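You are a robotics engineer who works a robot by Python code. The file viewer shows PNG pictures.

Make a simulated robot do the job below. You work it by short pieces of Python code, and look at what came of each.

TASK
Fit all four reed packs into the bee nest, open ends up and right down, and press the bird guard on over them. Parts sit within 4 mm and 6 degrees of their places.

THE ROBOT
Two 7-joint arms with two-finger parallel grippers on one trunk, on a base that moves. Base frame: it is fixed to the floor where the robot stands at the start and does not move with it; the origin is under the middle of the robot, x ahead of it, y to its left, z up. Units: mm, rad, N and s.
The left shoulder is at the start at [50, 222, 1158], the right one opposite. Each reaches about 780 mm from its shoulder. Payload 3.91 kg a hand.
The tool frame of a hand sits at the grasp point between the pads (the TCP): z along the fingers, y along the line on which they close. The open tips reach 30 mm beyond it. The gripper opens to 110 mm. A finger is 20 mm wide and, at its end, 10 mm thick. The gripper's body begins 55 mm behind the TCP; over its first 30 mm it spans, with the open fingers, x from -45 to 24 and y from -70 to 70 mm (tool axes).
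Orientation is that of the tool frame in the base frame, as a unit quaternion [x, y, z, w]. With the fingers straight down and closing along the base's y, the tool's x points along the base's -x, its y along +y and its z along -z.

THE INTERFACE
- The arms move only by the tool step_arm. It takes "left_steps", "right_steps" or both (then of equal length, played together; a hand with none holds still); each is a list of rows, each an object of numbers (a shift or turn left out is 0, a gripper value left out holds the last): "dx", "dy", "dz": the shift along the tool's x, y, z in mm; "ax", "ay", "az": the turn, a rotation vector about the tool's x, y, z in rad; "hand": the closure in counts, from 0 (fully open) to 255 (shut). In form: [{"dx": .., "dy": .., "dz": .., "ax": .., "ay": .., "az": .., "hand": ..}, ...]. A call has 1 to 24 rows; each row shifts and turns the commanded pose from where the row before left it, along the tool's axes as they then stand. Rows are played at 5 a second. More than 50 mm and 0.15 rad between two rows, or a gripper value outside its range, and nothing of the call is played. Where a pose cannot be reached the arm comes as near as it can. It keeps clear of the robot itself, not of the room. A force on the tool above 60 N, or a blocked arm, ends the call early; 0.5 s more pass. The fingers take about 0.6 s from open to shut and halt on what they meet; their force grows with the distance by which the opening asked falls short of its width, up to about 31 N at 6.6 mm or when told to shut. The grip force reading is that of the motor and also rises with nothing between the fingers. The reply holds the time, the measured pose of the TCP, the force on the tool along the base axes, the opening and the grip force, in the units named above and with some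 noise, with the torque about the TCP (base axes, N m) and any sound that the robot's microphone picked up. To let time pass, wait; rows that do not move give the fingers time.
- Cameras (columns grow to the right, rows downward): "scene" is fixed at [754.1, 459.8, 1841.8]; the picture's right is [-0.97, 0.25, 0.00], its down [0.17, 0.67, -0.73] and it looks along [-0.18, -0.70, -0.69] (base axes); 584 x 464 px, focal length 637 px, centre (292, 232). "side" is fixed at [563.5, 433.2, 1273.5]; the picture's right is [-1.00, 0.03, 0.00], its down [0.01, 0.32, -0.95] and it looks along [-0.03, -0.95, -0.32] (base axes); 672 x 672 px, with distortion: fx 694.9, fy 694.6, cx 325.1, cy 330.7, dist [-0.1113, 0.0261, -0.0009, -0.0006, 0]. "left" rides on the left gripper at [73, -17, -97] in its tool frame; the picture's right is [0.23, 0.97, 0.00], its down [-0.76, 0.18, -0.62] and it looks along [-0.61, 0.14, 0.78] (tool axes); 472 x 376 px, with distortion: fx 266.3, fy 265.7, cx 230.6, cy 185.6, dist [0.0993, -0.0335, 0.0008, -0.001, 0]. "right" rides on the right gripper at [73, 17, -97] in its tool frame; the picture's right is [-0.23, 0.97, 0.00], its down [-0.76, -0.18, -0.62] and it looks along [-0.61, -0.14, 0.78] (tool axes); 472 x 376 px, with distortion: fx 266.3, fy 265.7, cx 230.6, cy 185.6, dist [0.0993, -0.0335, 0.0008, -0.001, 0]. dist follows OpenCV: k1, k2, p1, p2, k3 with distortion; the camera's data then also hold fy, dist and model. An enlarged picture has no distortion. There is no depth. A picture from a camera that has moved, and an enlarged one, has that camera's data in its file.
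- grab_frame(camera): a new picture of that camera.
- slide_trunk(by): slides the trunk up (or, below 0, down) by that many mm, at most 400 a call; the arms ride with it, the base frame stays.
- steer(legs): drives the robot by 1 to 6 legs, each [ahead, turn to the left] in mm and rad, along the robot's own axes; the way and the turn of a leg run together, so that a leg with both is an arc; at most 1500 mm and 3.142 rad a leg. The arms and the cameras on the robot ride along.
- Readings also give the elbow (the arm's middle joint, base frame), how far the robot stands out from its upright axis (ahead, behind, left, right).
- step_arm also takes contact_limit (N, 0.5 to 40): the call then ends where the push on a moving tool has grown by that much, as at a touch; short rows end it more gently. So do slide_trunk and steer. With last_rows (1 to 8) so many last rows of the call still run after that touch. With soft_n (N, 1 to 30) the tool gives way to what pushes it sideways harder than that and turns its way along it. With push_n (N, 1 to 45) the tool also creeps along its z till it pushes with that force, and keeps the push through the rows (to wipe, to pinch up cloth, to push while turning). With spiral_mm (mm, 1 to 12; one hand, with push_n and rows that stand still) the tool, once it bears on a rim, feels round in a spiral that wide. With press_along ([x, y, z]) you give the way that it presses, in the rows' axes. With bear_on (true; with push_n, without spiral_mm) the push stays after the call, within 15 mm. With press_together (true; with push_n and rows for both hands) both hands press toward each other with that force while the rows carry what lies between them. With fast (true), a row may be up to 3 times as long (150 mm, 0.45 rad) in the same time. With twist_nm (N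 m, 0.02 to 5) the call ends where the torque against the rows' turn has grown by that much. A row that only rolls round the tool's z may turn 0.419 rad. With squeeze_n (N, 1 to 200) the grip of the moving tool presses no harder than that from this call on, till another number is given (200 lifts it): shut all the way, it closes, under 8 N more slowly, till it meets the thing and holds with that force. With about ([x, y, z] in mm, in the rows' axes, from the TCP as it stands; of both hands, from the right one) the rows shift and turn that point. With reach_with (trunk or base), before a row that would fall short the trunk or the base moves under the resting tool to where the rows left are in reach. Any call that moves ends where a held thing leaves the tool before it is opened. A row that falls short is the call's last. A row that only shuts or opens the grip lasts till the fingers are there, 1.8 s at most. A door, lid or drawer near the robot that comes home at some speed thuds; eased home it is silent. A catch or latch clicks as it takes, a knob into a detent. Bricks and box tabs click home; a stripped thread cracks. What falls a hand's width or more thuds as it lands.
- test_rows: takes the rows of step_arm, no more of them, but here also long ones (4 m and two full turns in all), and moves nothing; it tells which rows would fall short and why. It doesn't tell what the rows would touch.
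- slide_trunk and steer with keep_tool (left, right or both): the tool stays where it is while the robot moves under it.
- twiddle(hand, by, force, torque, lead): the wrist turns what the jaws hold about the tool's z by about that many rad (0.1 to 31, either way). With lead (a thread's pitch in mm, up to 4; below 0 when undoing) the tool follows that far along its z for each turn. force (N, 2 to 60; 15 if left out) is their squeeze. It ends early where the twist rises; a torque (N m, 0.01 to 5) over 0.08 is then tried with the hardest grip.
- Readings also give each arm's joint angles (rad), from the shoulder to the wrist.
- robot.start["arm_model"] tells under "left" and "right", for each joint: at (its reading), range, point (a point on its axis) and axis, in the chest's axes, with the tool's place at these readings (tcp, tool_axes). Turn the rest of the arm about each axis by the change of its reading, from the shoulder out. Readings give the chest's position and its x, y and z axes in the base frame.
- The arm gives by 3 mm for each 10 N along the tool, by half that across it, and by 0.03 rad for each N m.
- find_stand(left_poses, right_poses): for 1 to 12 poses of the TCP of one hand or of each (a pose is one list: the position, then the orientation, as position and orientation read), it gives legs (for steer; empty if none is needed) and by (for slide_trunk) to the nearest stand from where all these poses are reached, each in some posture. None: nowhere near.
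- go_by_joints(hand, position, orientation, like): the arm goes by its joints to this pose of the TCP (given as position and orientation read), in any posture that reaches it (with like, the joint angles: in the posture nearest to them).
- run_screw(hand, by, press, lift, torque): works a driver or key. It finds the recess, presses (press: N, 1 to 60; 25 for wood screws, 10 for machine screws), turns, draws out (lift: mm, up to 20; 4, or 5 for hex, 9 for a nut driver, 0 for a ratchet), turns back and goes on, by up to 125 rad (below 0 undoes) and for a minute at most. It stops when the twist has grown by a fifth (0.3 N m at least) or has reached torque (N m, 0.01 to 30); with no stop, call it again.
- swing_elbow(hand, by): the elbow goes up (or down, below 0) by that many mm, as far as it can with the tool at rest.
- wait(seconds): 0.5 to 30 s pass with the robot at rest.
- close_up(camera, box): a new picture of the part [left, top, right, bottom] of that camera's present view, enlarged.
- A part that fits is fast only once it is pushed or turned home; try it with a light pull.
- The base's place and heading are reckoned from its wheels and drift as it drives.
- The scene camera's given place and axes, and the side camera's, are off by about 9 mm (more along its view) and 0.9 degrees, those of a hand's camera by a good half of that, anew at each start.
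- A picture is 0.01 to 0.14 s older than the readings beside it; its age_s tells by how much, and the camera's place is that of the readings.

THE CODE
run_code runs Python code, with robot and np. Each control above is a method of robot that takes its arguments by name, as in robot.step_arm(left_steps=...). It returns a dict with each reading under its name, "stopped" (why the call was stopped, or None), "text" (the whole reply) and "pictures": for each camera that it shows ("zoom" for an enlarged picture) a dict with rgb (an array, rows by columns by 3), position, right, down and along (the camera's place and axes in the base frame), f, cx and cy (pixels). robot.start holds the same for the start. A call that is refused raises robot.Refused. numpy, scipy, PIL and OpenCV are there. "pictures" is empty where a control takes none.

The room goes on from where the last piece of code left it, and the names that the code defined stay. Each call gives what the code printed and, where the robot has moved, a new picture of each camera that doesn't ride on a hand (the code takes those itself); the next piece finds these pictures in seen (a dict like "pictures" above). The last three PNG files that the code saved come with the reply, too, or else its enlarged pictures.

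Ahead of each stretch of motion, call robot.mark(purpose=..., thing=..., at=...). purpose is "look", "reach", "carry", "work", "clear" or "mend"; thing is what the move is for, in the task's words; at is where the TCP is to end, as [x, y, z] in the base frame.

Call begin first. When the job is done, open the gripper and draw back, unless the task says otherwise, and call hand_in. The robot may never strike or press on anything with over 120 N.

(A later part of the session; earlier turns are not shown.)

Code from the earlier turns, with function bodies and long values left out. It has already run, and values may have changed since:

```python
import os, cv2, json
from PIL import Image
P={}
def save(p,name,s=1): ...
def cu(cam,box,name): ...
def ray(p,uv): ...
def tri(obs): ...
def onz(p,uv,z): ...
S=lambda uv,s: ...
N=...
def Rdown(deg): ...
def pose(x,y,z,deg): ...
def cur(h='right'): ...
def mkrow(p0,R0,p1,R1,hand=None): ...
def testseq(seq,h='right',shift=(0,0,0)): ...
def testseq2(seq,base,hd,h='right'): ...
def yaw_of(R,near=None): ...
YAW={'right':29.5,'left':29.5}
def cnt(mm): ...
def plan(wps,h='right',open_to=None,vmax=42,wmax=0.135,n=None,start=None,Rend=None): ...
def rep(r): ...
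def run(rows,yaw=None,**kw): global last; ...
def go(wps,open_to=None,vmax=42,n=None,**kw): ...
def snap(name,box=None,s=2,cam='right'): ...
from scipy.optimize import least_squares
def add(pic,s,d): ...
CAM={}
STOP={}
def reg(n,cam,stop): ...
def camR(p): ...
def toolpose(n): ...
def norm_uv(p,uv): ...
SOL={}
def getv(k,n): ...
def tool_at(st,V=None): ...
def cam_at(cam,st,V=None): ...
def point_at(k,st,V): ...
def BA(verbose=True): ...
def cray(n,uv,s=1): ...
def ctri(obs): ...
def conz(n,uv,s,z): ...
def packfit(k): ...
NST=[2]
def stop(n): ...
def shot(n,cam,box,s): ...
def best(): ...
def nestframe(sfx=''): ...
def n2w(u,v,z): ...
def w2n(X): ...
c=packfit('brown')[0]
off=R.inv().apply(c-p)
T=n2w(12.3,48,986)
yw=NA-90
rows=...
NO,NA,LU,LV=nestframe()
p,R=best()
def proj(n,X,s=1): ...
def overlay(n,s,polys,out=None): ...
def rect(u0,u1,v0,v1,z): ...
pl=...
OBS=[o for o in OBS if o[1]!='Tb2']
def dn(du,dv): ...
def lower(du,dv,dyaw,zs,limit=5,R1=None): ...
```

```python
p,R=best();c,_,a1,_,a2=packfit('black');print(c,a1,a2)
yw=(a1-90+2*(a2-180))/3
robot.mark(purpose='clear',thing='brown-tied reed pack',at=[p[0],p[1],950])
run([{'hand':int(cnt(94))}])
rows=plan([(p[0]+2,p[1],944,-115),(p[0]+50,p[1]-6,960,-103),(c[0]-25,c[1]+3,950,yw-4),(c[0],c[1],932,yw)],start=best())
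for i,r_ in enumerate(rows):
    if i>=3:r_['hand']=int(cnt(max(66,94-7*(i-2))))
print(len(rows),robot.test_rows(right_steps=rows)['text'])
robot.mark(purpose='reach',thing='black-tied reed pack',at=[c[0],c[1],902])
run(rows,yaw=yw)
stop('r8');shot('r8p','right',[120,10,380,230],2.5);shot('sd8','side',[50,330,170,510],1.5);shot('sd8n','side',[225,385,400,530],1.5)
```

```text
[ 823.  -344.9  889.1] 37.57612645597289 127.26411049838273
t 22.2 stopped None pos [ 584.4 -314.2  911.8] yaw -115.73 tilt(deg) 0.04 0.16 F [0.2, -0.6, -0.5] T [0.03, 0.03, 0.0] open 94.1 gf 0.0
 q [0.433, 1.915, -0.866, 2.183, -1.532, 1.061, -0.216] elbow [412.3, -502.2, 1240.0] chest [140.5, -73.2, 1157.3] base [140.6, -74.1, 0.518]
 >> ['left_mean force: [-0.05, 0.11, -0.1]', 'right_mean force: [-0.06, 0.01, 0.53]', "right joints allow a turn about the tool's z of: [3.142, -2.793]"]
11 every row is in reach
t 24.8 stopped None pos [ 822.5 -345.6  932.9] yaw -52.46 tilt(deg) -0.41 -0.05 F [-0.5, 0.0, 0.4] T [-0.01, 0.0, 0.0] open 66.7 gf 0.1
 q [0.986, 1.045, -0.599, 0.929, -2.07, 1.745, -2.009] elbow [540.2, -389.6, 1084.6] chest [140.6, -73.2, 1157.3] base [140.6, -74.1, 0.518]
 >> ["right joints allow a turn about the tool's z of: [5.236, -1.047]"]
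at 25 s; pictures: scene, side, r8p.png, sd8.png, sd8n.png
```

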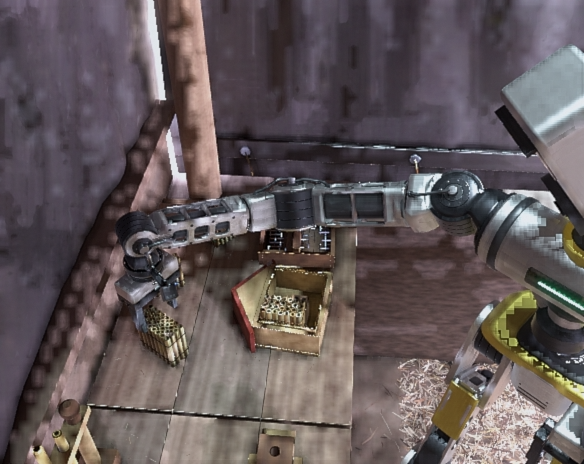

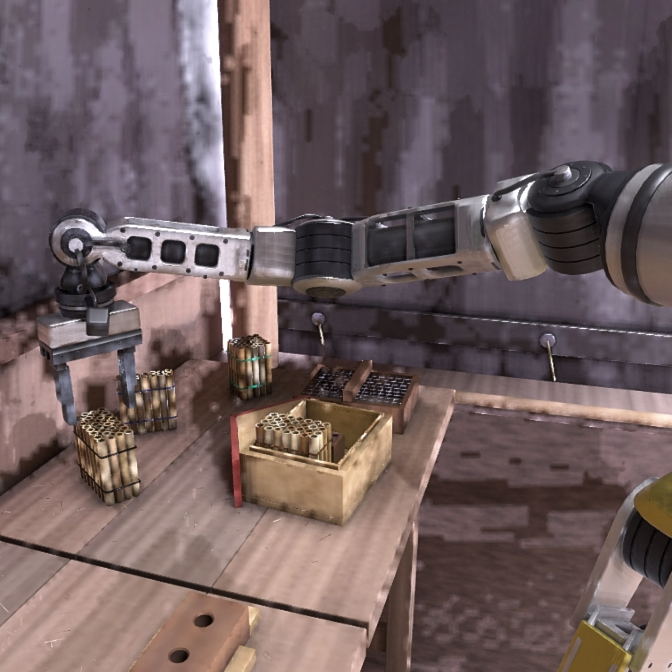

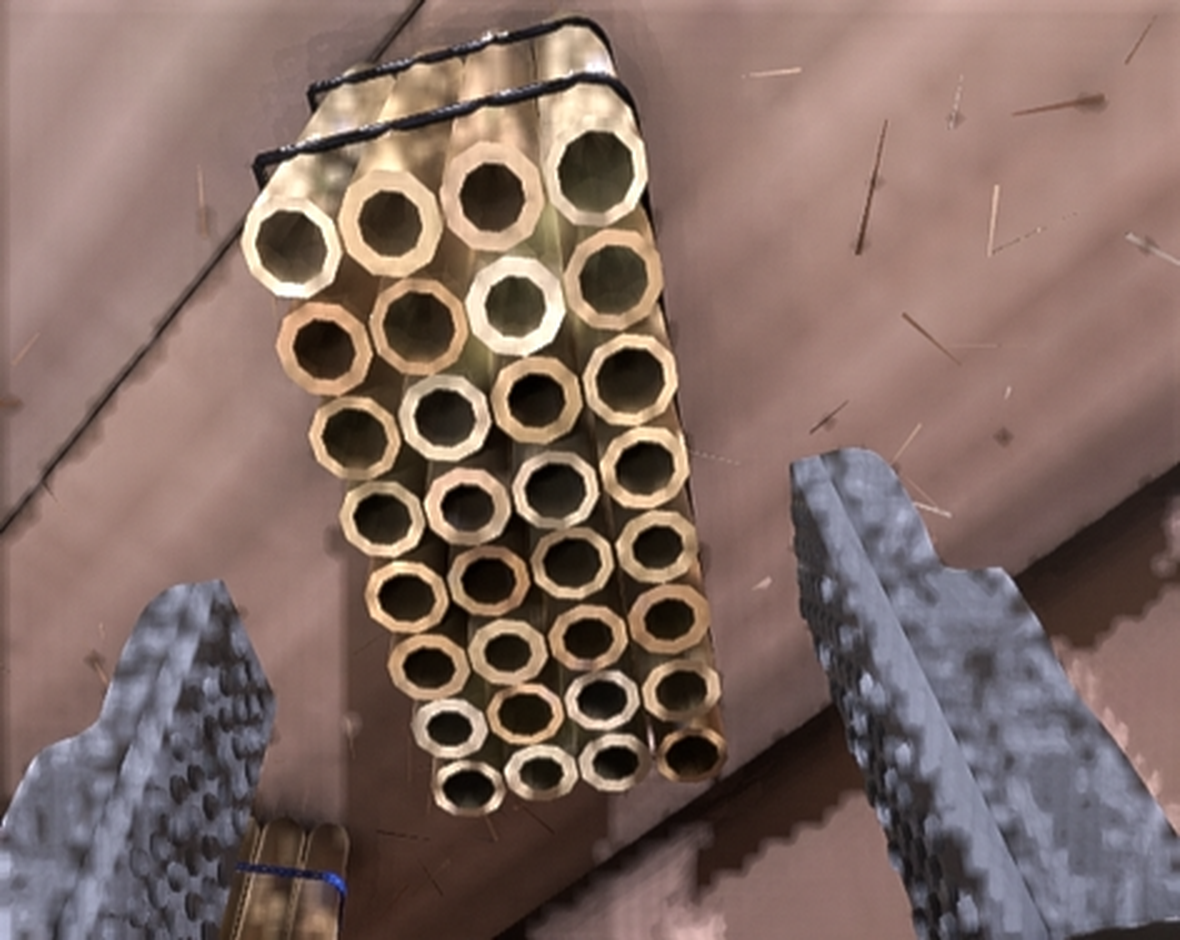

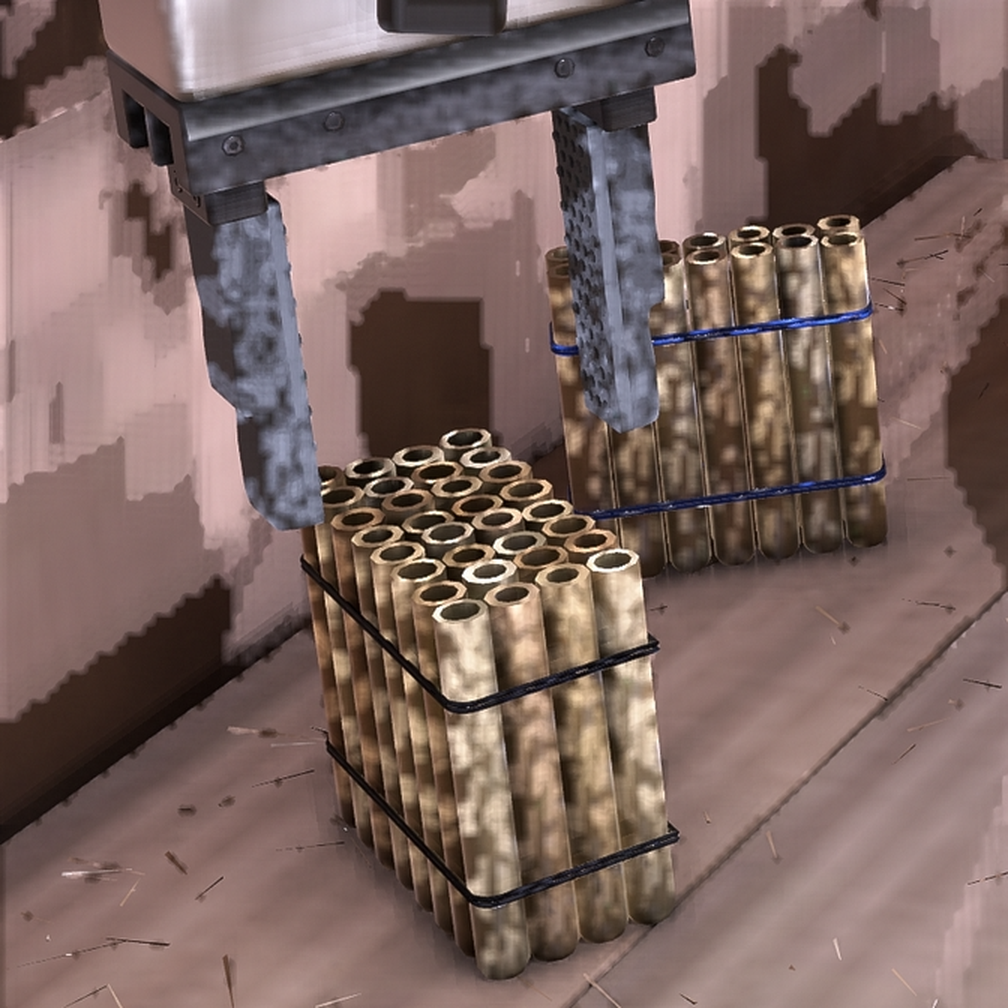

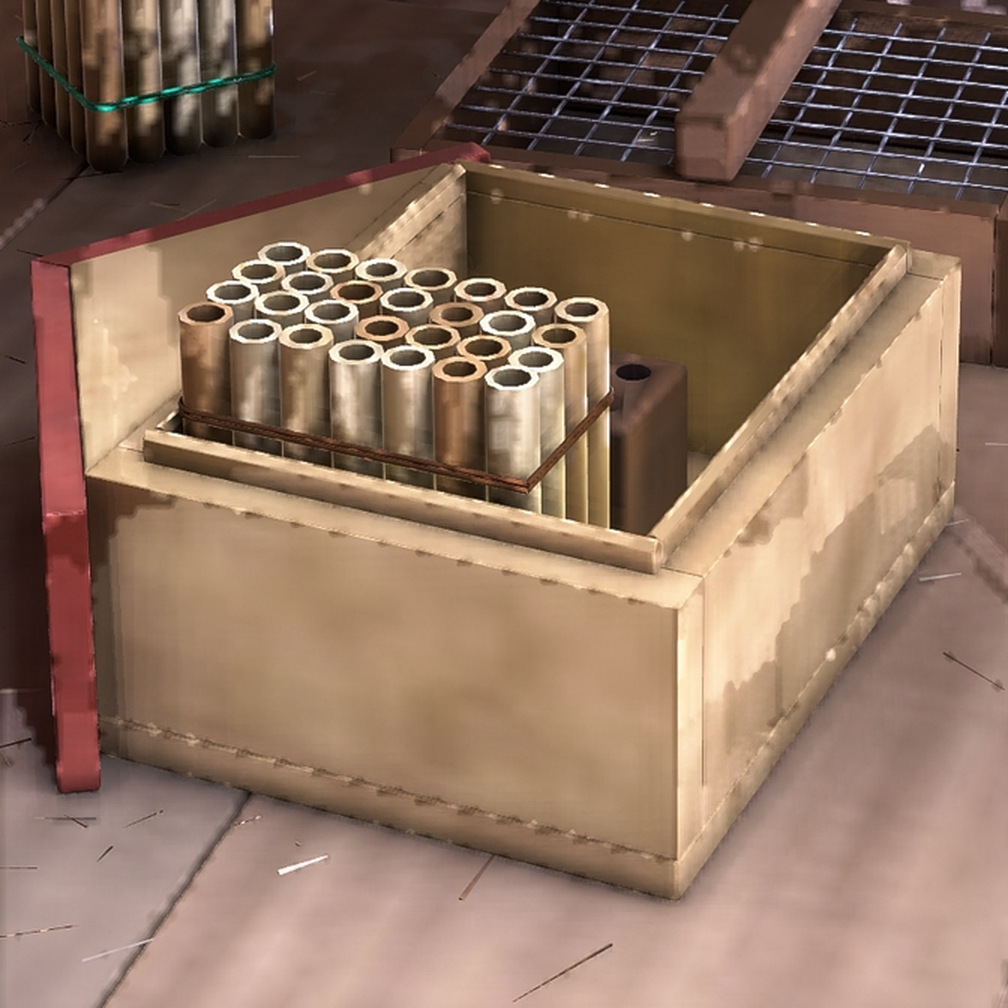

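```python
add('r8p',2.5,{'black0':(596,174),'black1':(292,246),'black2':(468,788),'black3':(692,751),'F++':(791,462),'F-+':(801,612),'F+-':(222,580),'F--':(276,698)})
add('sd8',1.5,{'F++':(324,522),'F+-':(618,432),'F--':(588,410)})
shot('sc8n','scene',[228,255,342,362],2)
BA(False)
c,_,a1,_,a2=packfit('black');p,R=best();print(c,a1,a2,p,yaw_of(R,-52))
yw=(a1-90+2*(a2-180))/3
rows=plan([(c[0],c[1],c[2]+13,yw)],start=best(),n=3)
run(rows,yaw=yw)
run([{'hand':255}],squeeze_n=24)
stop('r9');shot('r9p','right',[120,30,380,260],2.5)
```

```text
rms mm 0.25 worst [('r1', 'apex', [0.2, -1.5]), ('sd8', 'F--', [-0.6, -1.2]), ('r2p', 'apex', [-1.1, -0.1]), ('r8p', 'F--', [0.2, 1.1]), ('r1', 'h4', [-1.1, -0.1]), ('r3p', 'F-+', [-0.3, -1.0])]
[ 823.1 -344.8  889.2] 37.4386347700525 127.34093417681385 [ 822.8 -345.4  932.9] -52.47111390307421
t 25.9 stopped None pos [ 822.2 -344.7  903.4] yaw -53.08 tilt(deg) 0.41 -0.20 F [0.7, -0.4, -0.4] T [0.0, 0.0, 0.0] open 66.7 gf 0.1
 q [0.922, 1.037, -0.606, 0.92, -2.059, 1.663, -1.995] elbow [534.6, -391.6, 1073.2] chest [140.6, -73.2, 1157.3] base [140.6, -74.1, 0.518]
 >> ["right joints allow a turn about the tool's z of: [5.236, -1.047]"]
t 27.0 stopped None pos [ 822.1 -344.6  903.3] yaw -53.08 tilt(deg) 0.46 -0.10 F [-0.1, 0.6, 0.1] T [0.0, 0.0, 0.01] open 46.4 gf 20.9
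 q [0.92, 1.037, -0.606, 0.922, -2.059, 1.662, -1.993] elbow [534.3, -393.2, 1070.3] chest [140.5, -73.2, 1157.3] base [140.6, -74.1, 0.518]
 >> ['left_mean force: [-0.01, -0.02, -0.2]', 'right_mean force: [-0.35, -0.06, 0.25]', "right joints allow a turn about the tool's z of: [5.236, -1.047]"]
at 27 s; pictures: scene, side, sc8n.png, r9.png, r9p.png
```

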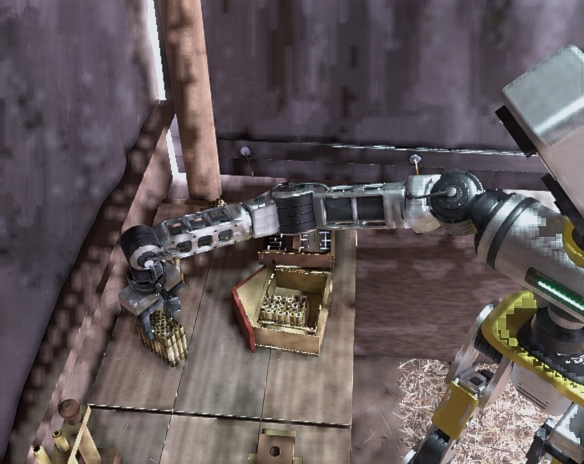

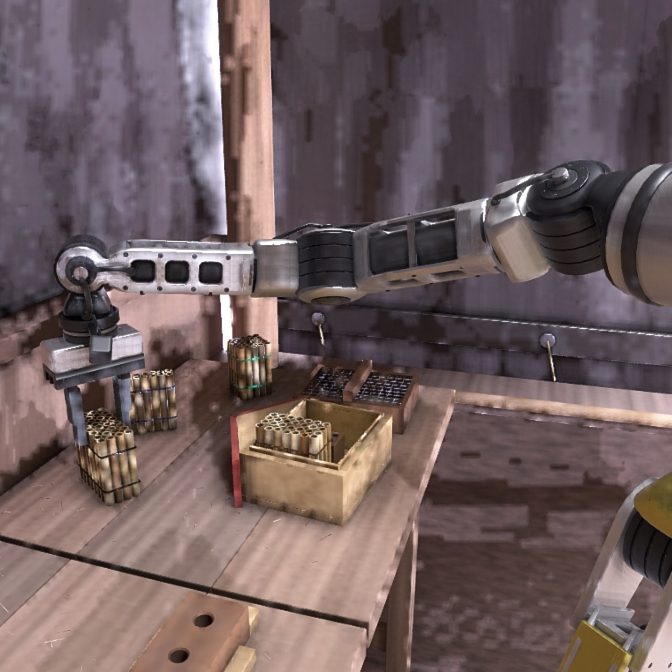

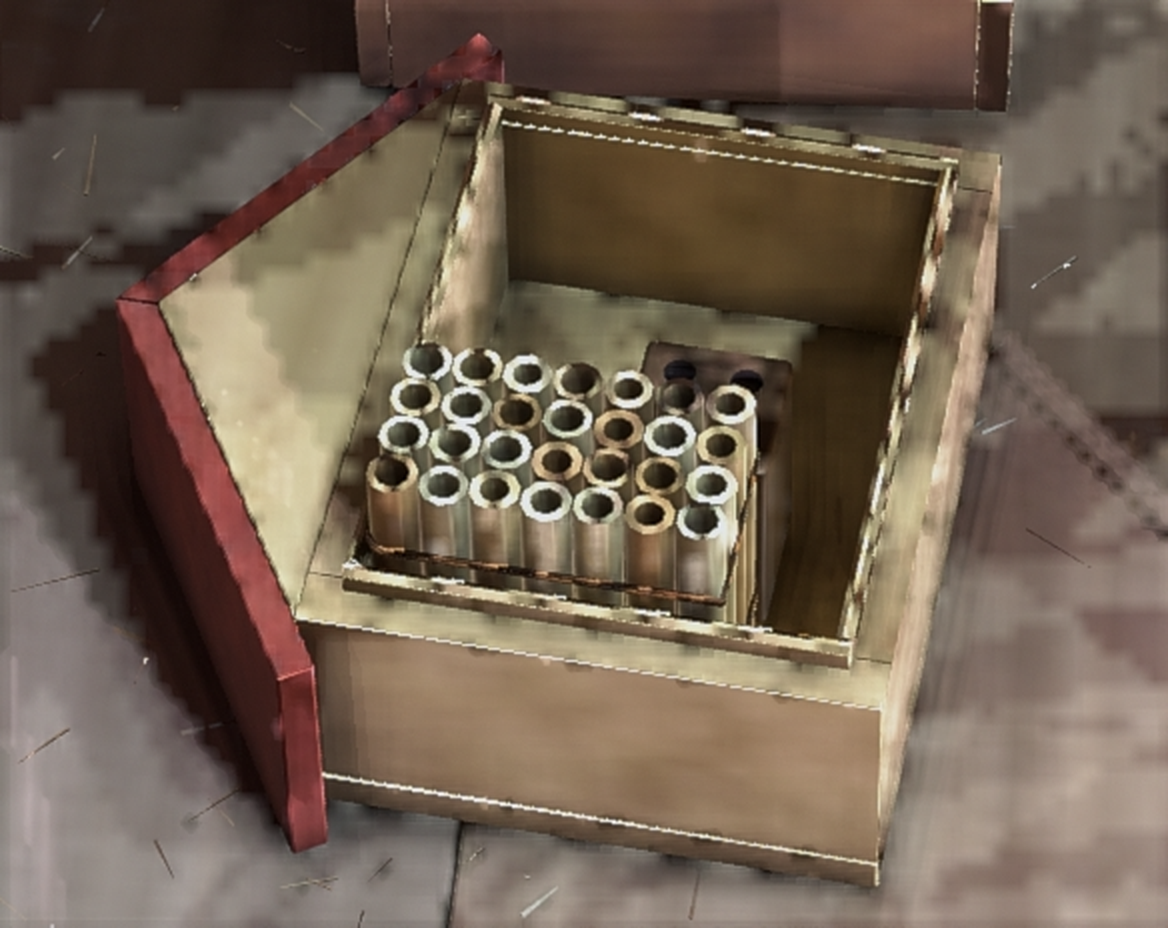

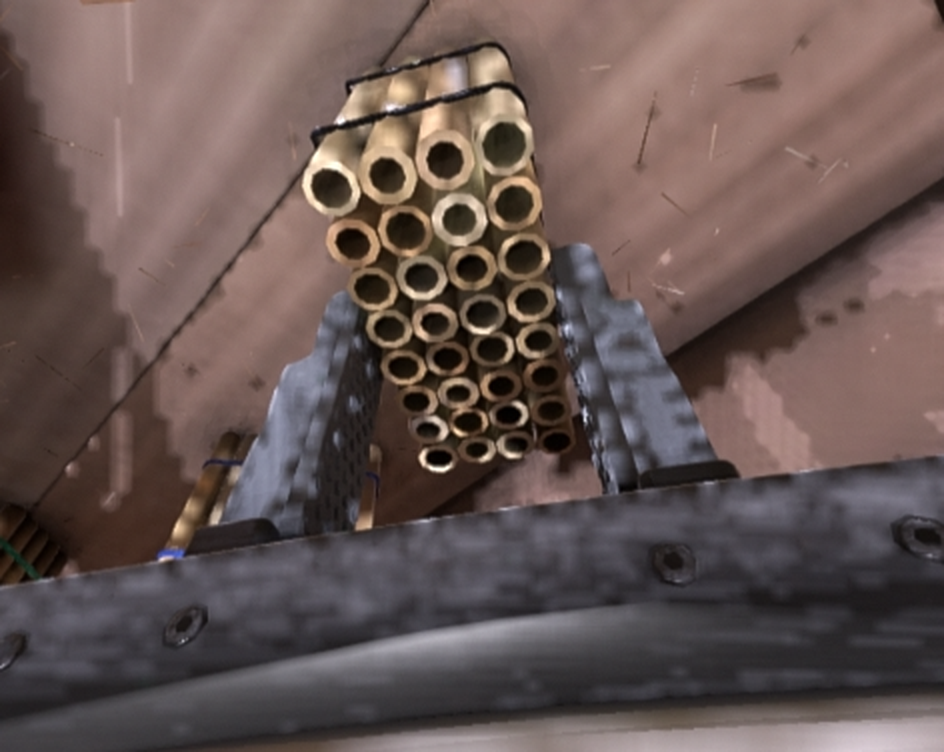

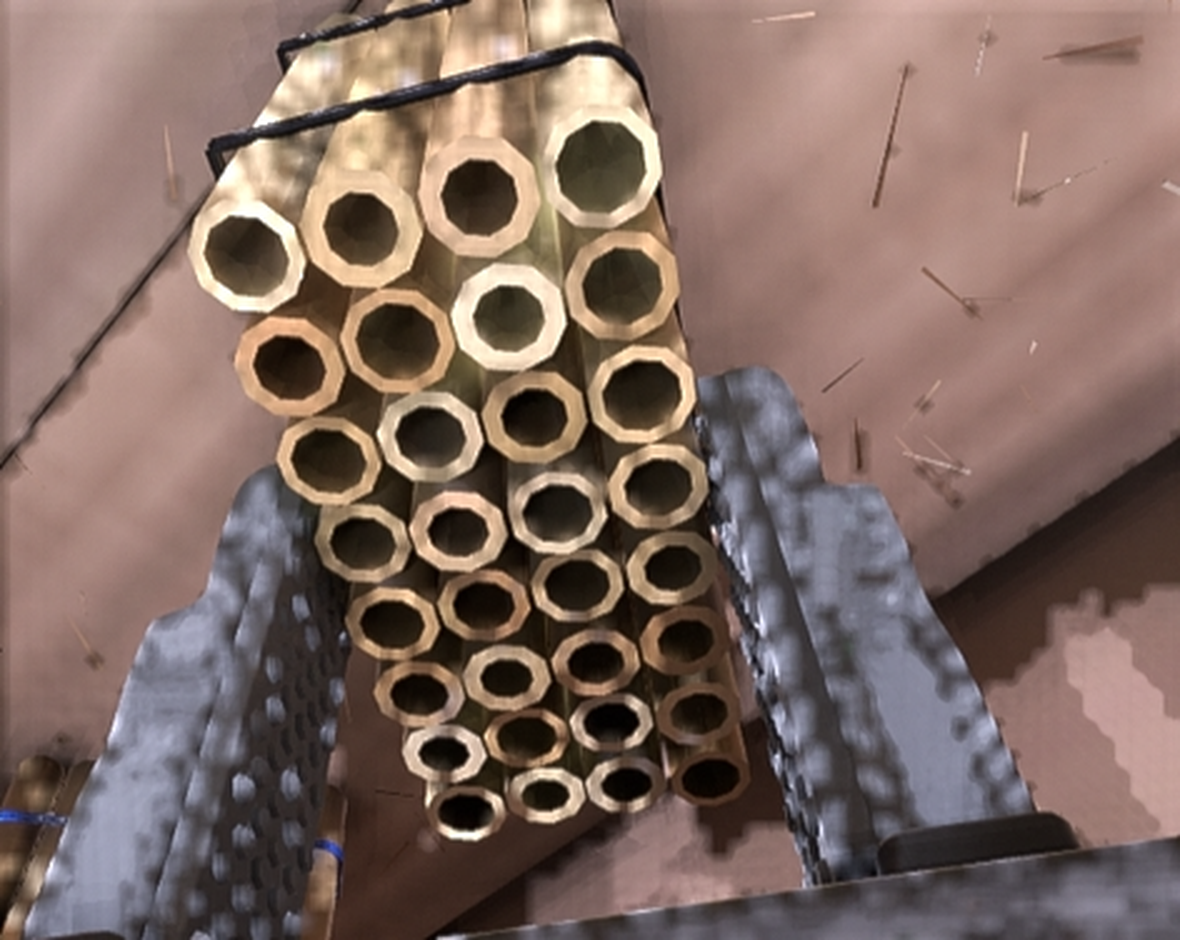

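```python
add('r9p',2.5,dict(Tk0=(603,166),Tk1=(247,256),Tk2=(466,811),Tk3=(711,777)))
TK9=[o for o in OBS if o[1].startswith('Tk')];OBS=[o for o in OBS if not o[1].startswith('Tk')]
NO0,NA0=nestframe()[:2]
def nest_from(obs):
    """obs: (picture, scale, nest point name or (u,v,z), uv). Fits the nest's planar pose."""
    global NO,NA
    o0,a0=nestframe()[:2];NO,NA=o0,a0
    loc=[w2n(SOL[('p',k)]) if isinstance(k,str) else np.array(k,float) for _,_,k,_ in obs]
    def f(x):
        global NO,NA
        NO=o0+[x[0],x[1],0];NA=a0+x[2];out=[]
        for (n,s,k,uv),l in zip(obs,loc):
            X=n2w(*l);o,d=cray(n,uv,s);w=X-o;out.append(w-d*(w@d))
        return np.concatenate(out)
    r=least_squares(f,np.zeros(3),loss='soft_l1',f_scale=.3);e=f(r.x);print('nest shift',np.round(r.x,2).tolist(),'rms',np.sqrt(np.mean(e**2)*3).round(2),'n',len(obs))
def grad(p,s):
    g=cv2.cvtColor(p['rgb'],cv2.COLOR_RGB2GRAY).astype(np.float32);g=cv2.resize(g,None,fx=s,fy=s,interpolation=cv2.INTER_CUBIC);g=np.log(cv2.GaussianBlur(g,(0,0),1.2)+15)
    return np.sqrt(np.hypot(cv2.Sobel(g,cv2.CV_32F,1,0),cv2.Sobel(g,cv2.CV_32F,0,1)))
def track(ref,new,s,uv,h=34,R=45):
    a,b=[np.pad(grad(P[x],s),100,'edge') for x in (ref,new)];x,y=int(uv[0])+100,int(uv[1])+100
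    m=cv2.matchTemplate(b[y-h-R:y+h+R+1,x-h-R:x+h+R+1],a[y-h:y+h+1,x-h:x+h+1],cv2.TM_CCOEFF_NORMED);_,sc_,_,(i,j)=cv2.minMaxLoc(m)
    if 0<i<2*R and 0<j<2*R:
        di=.5*(m[j,i-1]-m[j,i+1])/(m[j,i-1]-2*m[j,i]+m[j,i+1]);dj=.5*(m[j-1,i]-m[j+1,i])/(m[j-1,i]-2*m[j,i]+m[j+1,i])
    else: di=dj=0
    return np.array([i+di-R,j+dj-R]),sc_
def nest_auto(scn,sdn,thr=.55):
    global NO,NA
    obs=[]
    for ref,new,s,idx in (('sc_nest2',scn,2,0),('sd_nest2',sdn,1.5,1)):
        for k in ['A','B','C','A0','B0','apex','lipA','lipB','lipC']:
            uv=N[k][idx]
            if uv is None:continue
            d,q=track(ref,new,s,uv)
            if q>thr: obs.append((new,s,k,proj(ref,SOL[('p',k)],s)[0]+d))
    nest_from(obs)
nest_auto('sc8n','sd8n')
for a,b in [((205,314),(392,472)),((512,377),(701,521)),((582,307),(731,404)),((283,252),(427,360))]:
    X,e=ctri([('sd8n',a,1.5),('sc8n',b,2)]);print('brown in nest',w2n(X),e)
p,R=best();c=packfit('black')[0];off=R.inv().apply(c-p);print(off)
yw=NA-90;T=n2w(29.7,-26.3,983);T[:2]-=Rdown(yw).apply(off)[:2]
rows=plan([(p[0]-2,p[1],945,-53),(p[0]-35,p[1]-5,1008,-62),(T[0]+30,T[1],1020,yw+4),(T[0],T[1],1006,yw),(T[0],T[1],983,yw)],start=best(),vmax=36)
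print(len(rows),robot.test_rows(right_steps=rows)['text'])
robot.mark(purpose='carry',thing='black-tied reed pack',at=[T[0],T[1],913])
run(rows,yaw=yw);print(T)
stop('r10');shot('r10p','right',[100,0,380,240],2.5);shot('sd10','side',[225,320,400,500],1.5);shot('sc10','scene',[225,215,340,360],2)
```

```text
nest shift [0.73, -0.22, -0.18] rms 0.31 n 17
brown in nest [ 48.   65.6 899.5] [0.15, 0.15]
brown in nest [-22.5  66.  899.5] [0.09, 0.09]
brown in nest [-22.6  31.6 899.4] [0.07, 0.07]
brown in nest [ 47.9  31.4 898.6] [0.1, 0.1]
[-0.8 -0.2 13.1]
13 every row is in reach
t 30.0 stopped None pos [ 567.4 -390.2  981.7] yaw -115.89 tilt(deg) -0.32 0.07 F [0.1, 0.2, -0.2] T [-0.03, 0.0, 0.0] open 46.4 gf 20.9
 q [0.752, 2.192, -1.068, 2.15, -1.29, 1.173, -0.583] elbow [329.6, -510.4, 1279.6] chest [140.8, -73.3, 1157.4] base [140.7, -74.1, 0.518]
 >> ["right joints allow a turn about the tool's z of: [4.014, -2.443]"]
[ 567.8 -388.1  983. ]
at 30 s; pictures: scene, side, r10p.png, sd10.png, sc10.png
```

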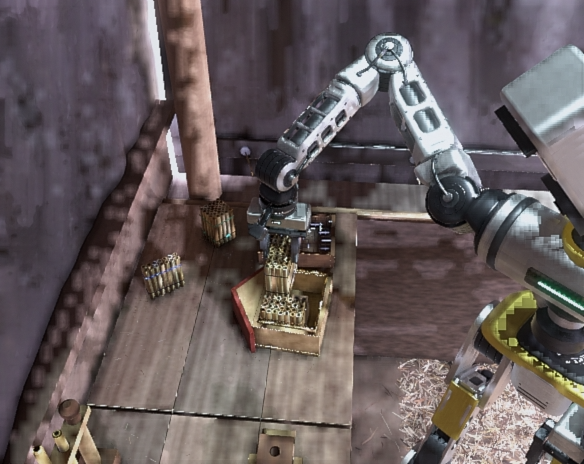

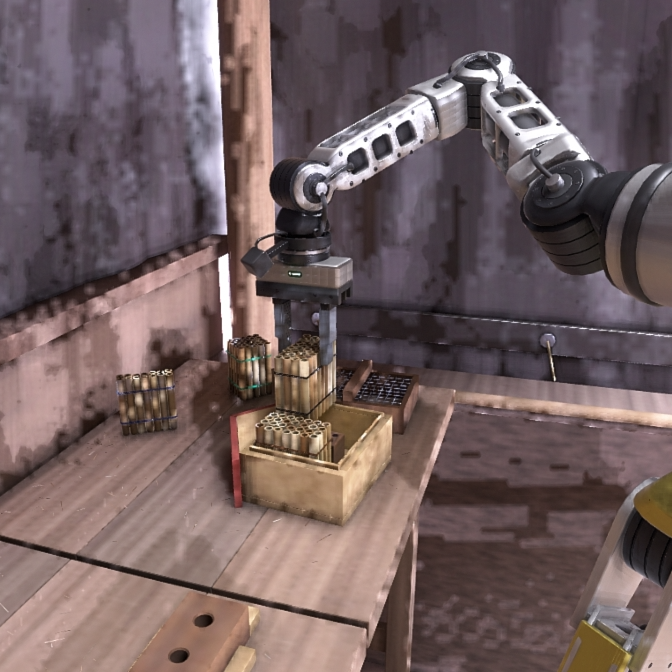

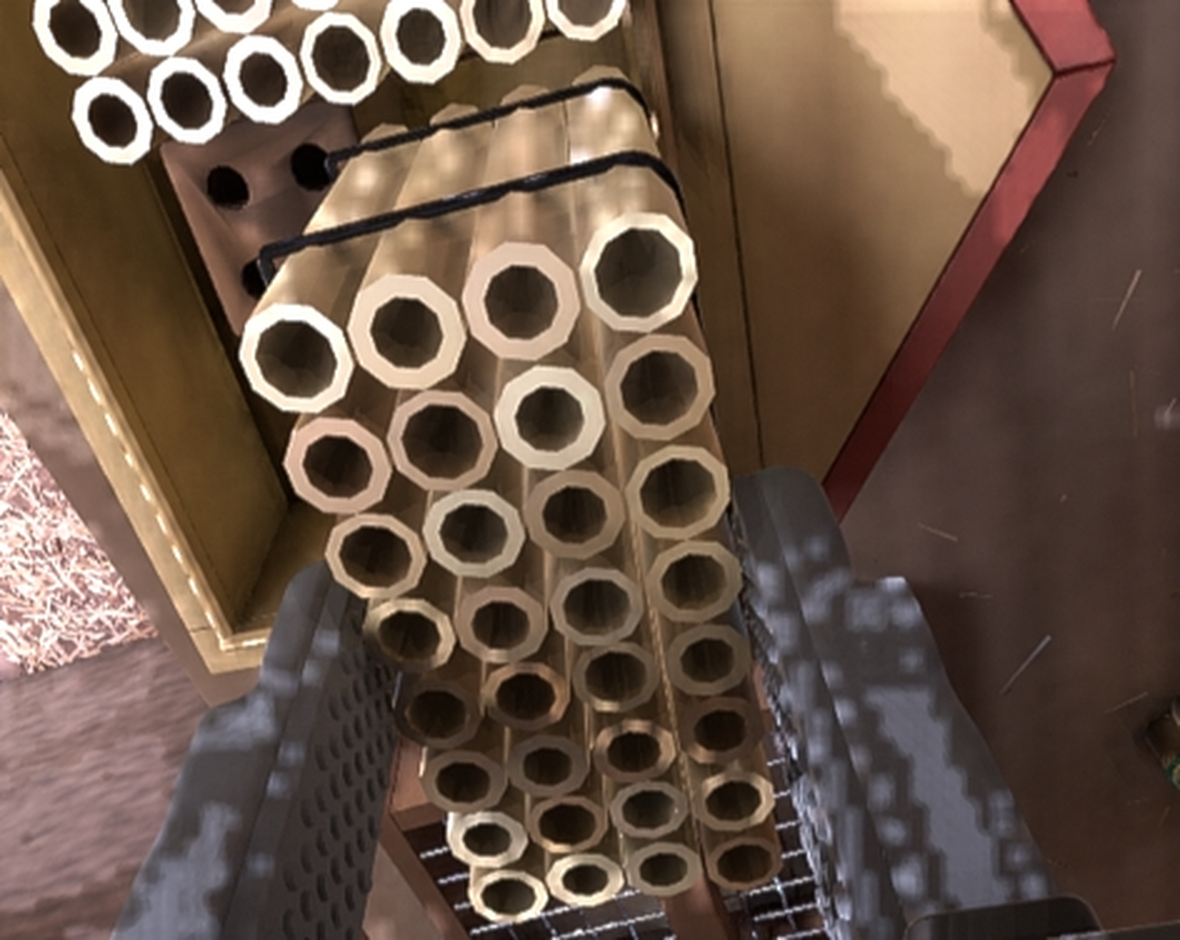

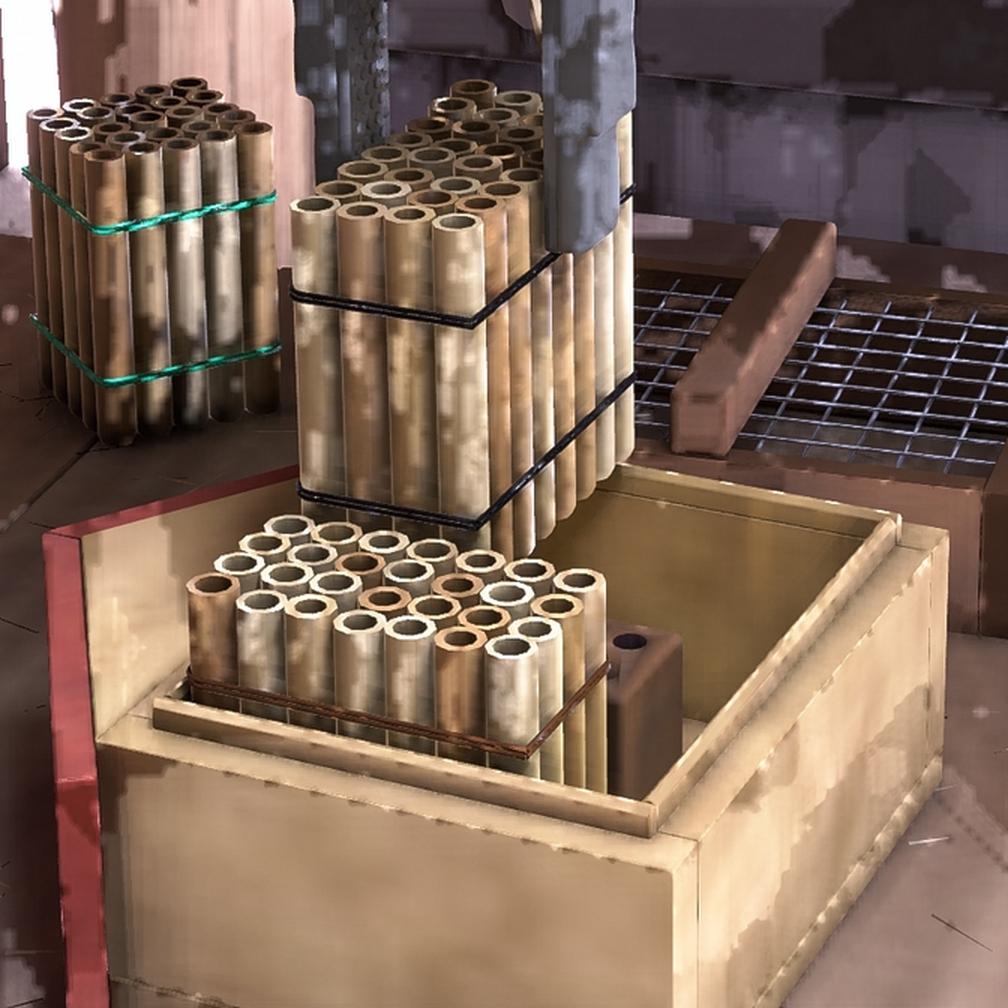

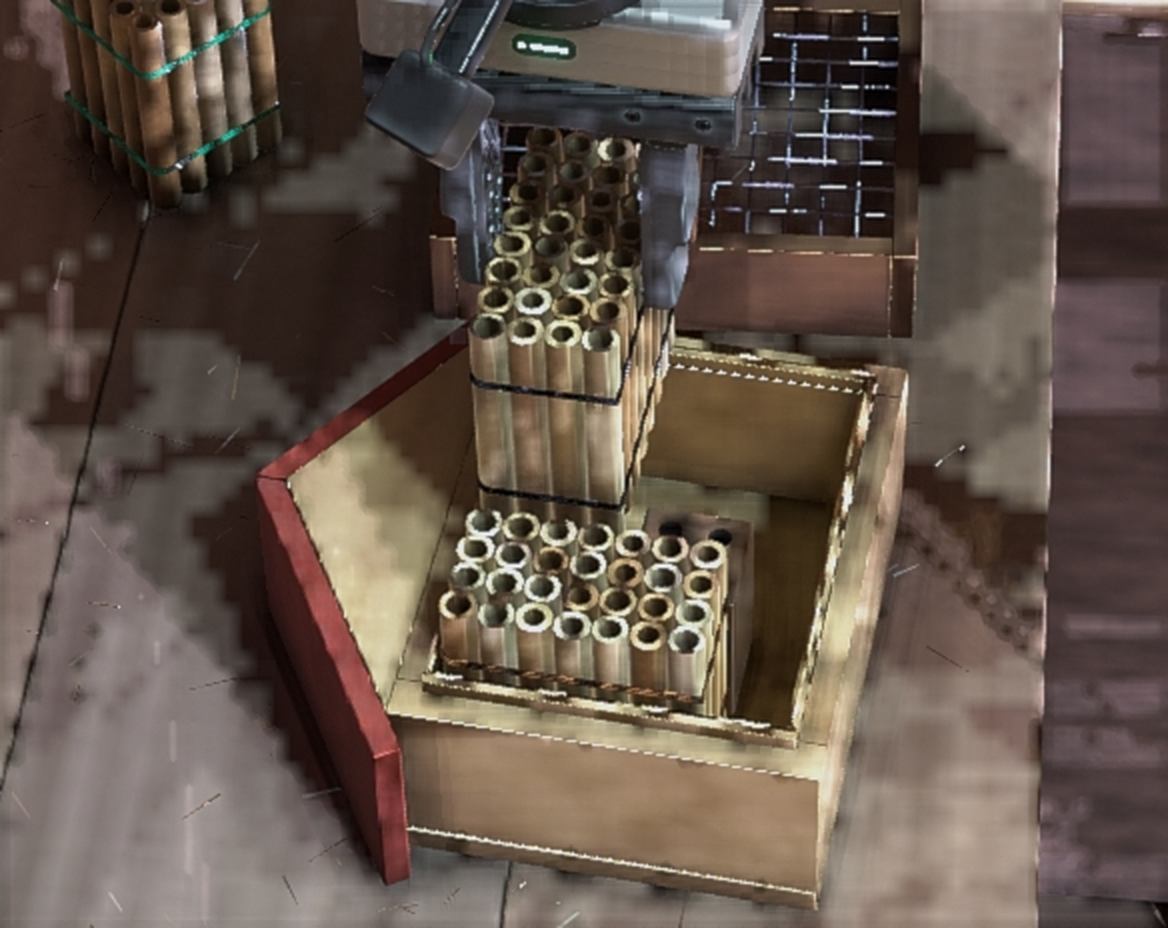

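```python
OBS+=TK9
add('r10p',2.5,dict(Tk0=(639,272),Tk1=(296,358),Tk2=(508,895),Tk3=(745,862),nb2=(112,120),apex2=(1053,75)))
add('sd10',1.5,dict(Tk0=(314,204),Tk1=(457,221),Tk3=(473,86)));add('sc10',2,dict(Tk0=(487,326),Tk1=(601,339),Tk3=(543,138)))
add('sd8n',1.5,dict(nb2=(582,307),apex2=(71,265)));add('sc8n',2,dict(nb2=(731,404),apex2=(158,304)))
for k,v in dict(Tk0=[41,17,13],Tk1=[41,-17,13],Tk2=[-41,-17,13],Tk3=[-41,17,13]).items():SOL[('p',k)]=np.array(v,float)
add('r9p',2.5,dict(black0=(603,166),black1=(247,256),black2=(466,811),black3=(711,777)))
BA(False);nest_auto('sc8n','sd8n')
p,R=best();print('tcp',p,w2n(p),yaw_of(R,-115),SOL[('s',NST[0])])
for i in range(4):print(i,SOL[('p','Tk%d'%i)],w2n(point_at('Tk%d'%i,NST[0],SOL)))
def t3(obs):
    X,e=ctri(obs);return w2n(X),e
print('twine up',t3([('sd10',(473,326),1.5),('sc10',(620,402),2),('r10p',(262,252),2.5)]))
print('twine lo',t3([('sd10',(478,530),1.5),('sc10',(625,511),2),('r10p',(329,158),2.5)]))
print(w2n(SOL[('p','nb2')]),w2n(SOL[('p','apex2')]))
```

```text
rms mm 0.24 worst [('r1', 'apex', [0.3, -1.5]), ('sd8', 'F--', [-0.6, -1.2]), ('r2p', 'apex', [-1.1, -0.1]), ('r8p', 'F--', [0.2, 1.1]), ('r3p', 'F-+', [-0.3, -1.0]), ('r1', 'h4', [-1.0, -0.2])]
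nest shift [0.73, -0.21, -0.18] rms 0.31 n 17
tcp [ 568.3 -389.9  982.2] [ 31.1 -26.9 982.2] -115.86966430105133 [-0.1 -0.2  0.2  0.   0.3 -0. ]
0 [41.6 17.  13.5] [ 48.1  14.7 968.6]
1 [ 41.3 -17.6  12.5] [ 13.5  14.4 969.7]
2 [ 73.2  15.7 -92.8] [  47.2   46.6 1074.8]
3 [-40.5  17.7  12.9] [ 48.8 -67.4 969.3]
twine up (array([  7.2,  19.8, 948.6]), [0.36, 0.63, 0.28])
twine lo (array([  6.5,  20. , 899.9]), [0.42, 0.61, 0.22])
[-22.6  31.5 899.2] [121.6   0.3 867.2]
at 30 s; pictures: none, as the robot has not moved
```

```python
OBS=[o for o in OBS if o[1]!='Tk2'];SOL.pop(('p','Tk2'))
p,R=best()
lower(-0.9,2.4,0,[980.5,972,957,942,927,917,914,911.5,909.5],R1=R)
stop('r11');shot('sd11n','side',[225,385,400,530],1.5);shot('r11p','right',[90,0,390,250],2.5)
```

```text
t 34.0 stopped stopped in row 9 (right hand): the force on the tool changed by as much as was asked; the commanded pose now lies on the row's line, as far along as the tool got pos [ 567.6 -390.1  912.4] yaw -115.89 tilt(deg) -0.35 -0.09 F [-1.6, 0.3, 0.3] T [-0.06, 0.0, -0.01] open 46.4 gf 21.3
 q [0.668, 2.07, -1.206, 2.133, -1.456, 0.986, -0.496] elbow [362.9, -512.9, 1258.0] chest [140.4, -73.2, 1157.3] base [140.6, -74.2, 0.518]
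 >> ["right joints allow a turn about the tool's z of: [3.491, -2.443]", "stopped in row 9 (right hand): the force on the tool changed by as much as was asked; the commanded pose now lies on the row's line, as far along as the tool got"]
at 34 s; pictures: scene, side, r11.png, sd11n.png, r11p.png
```

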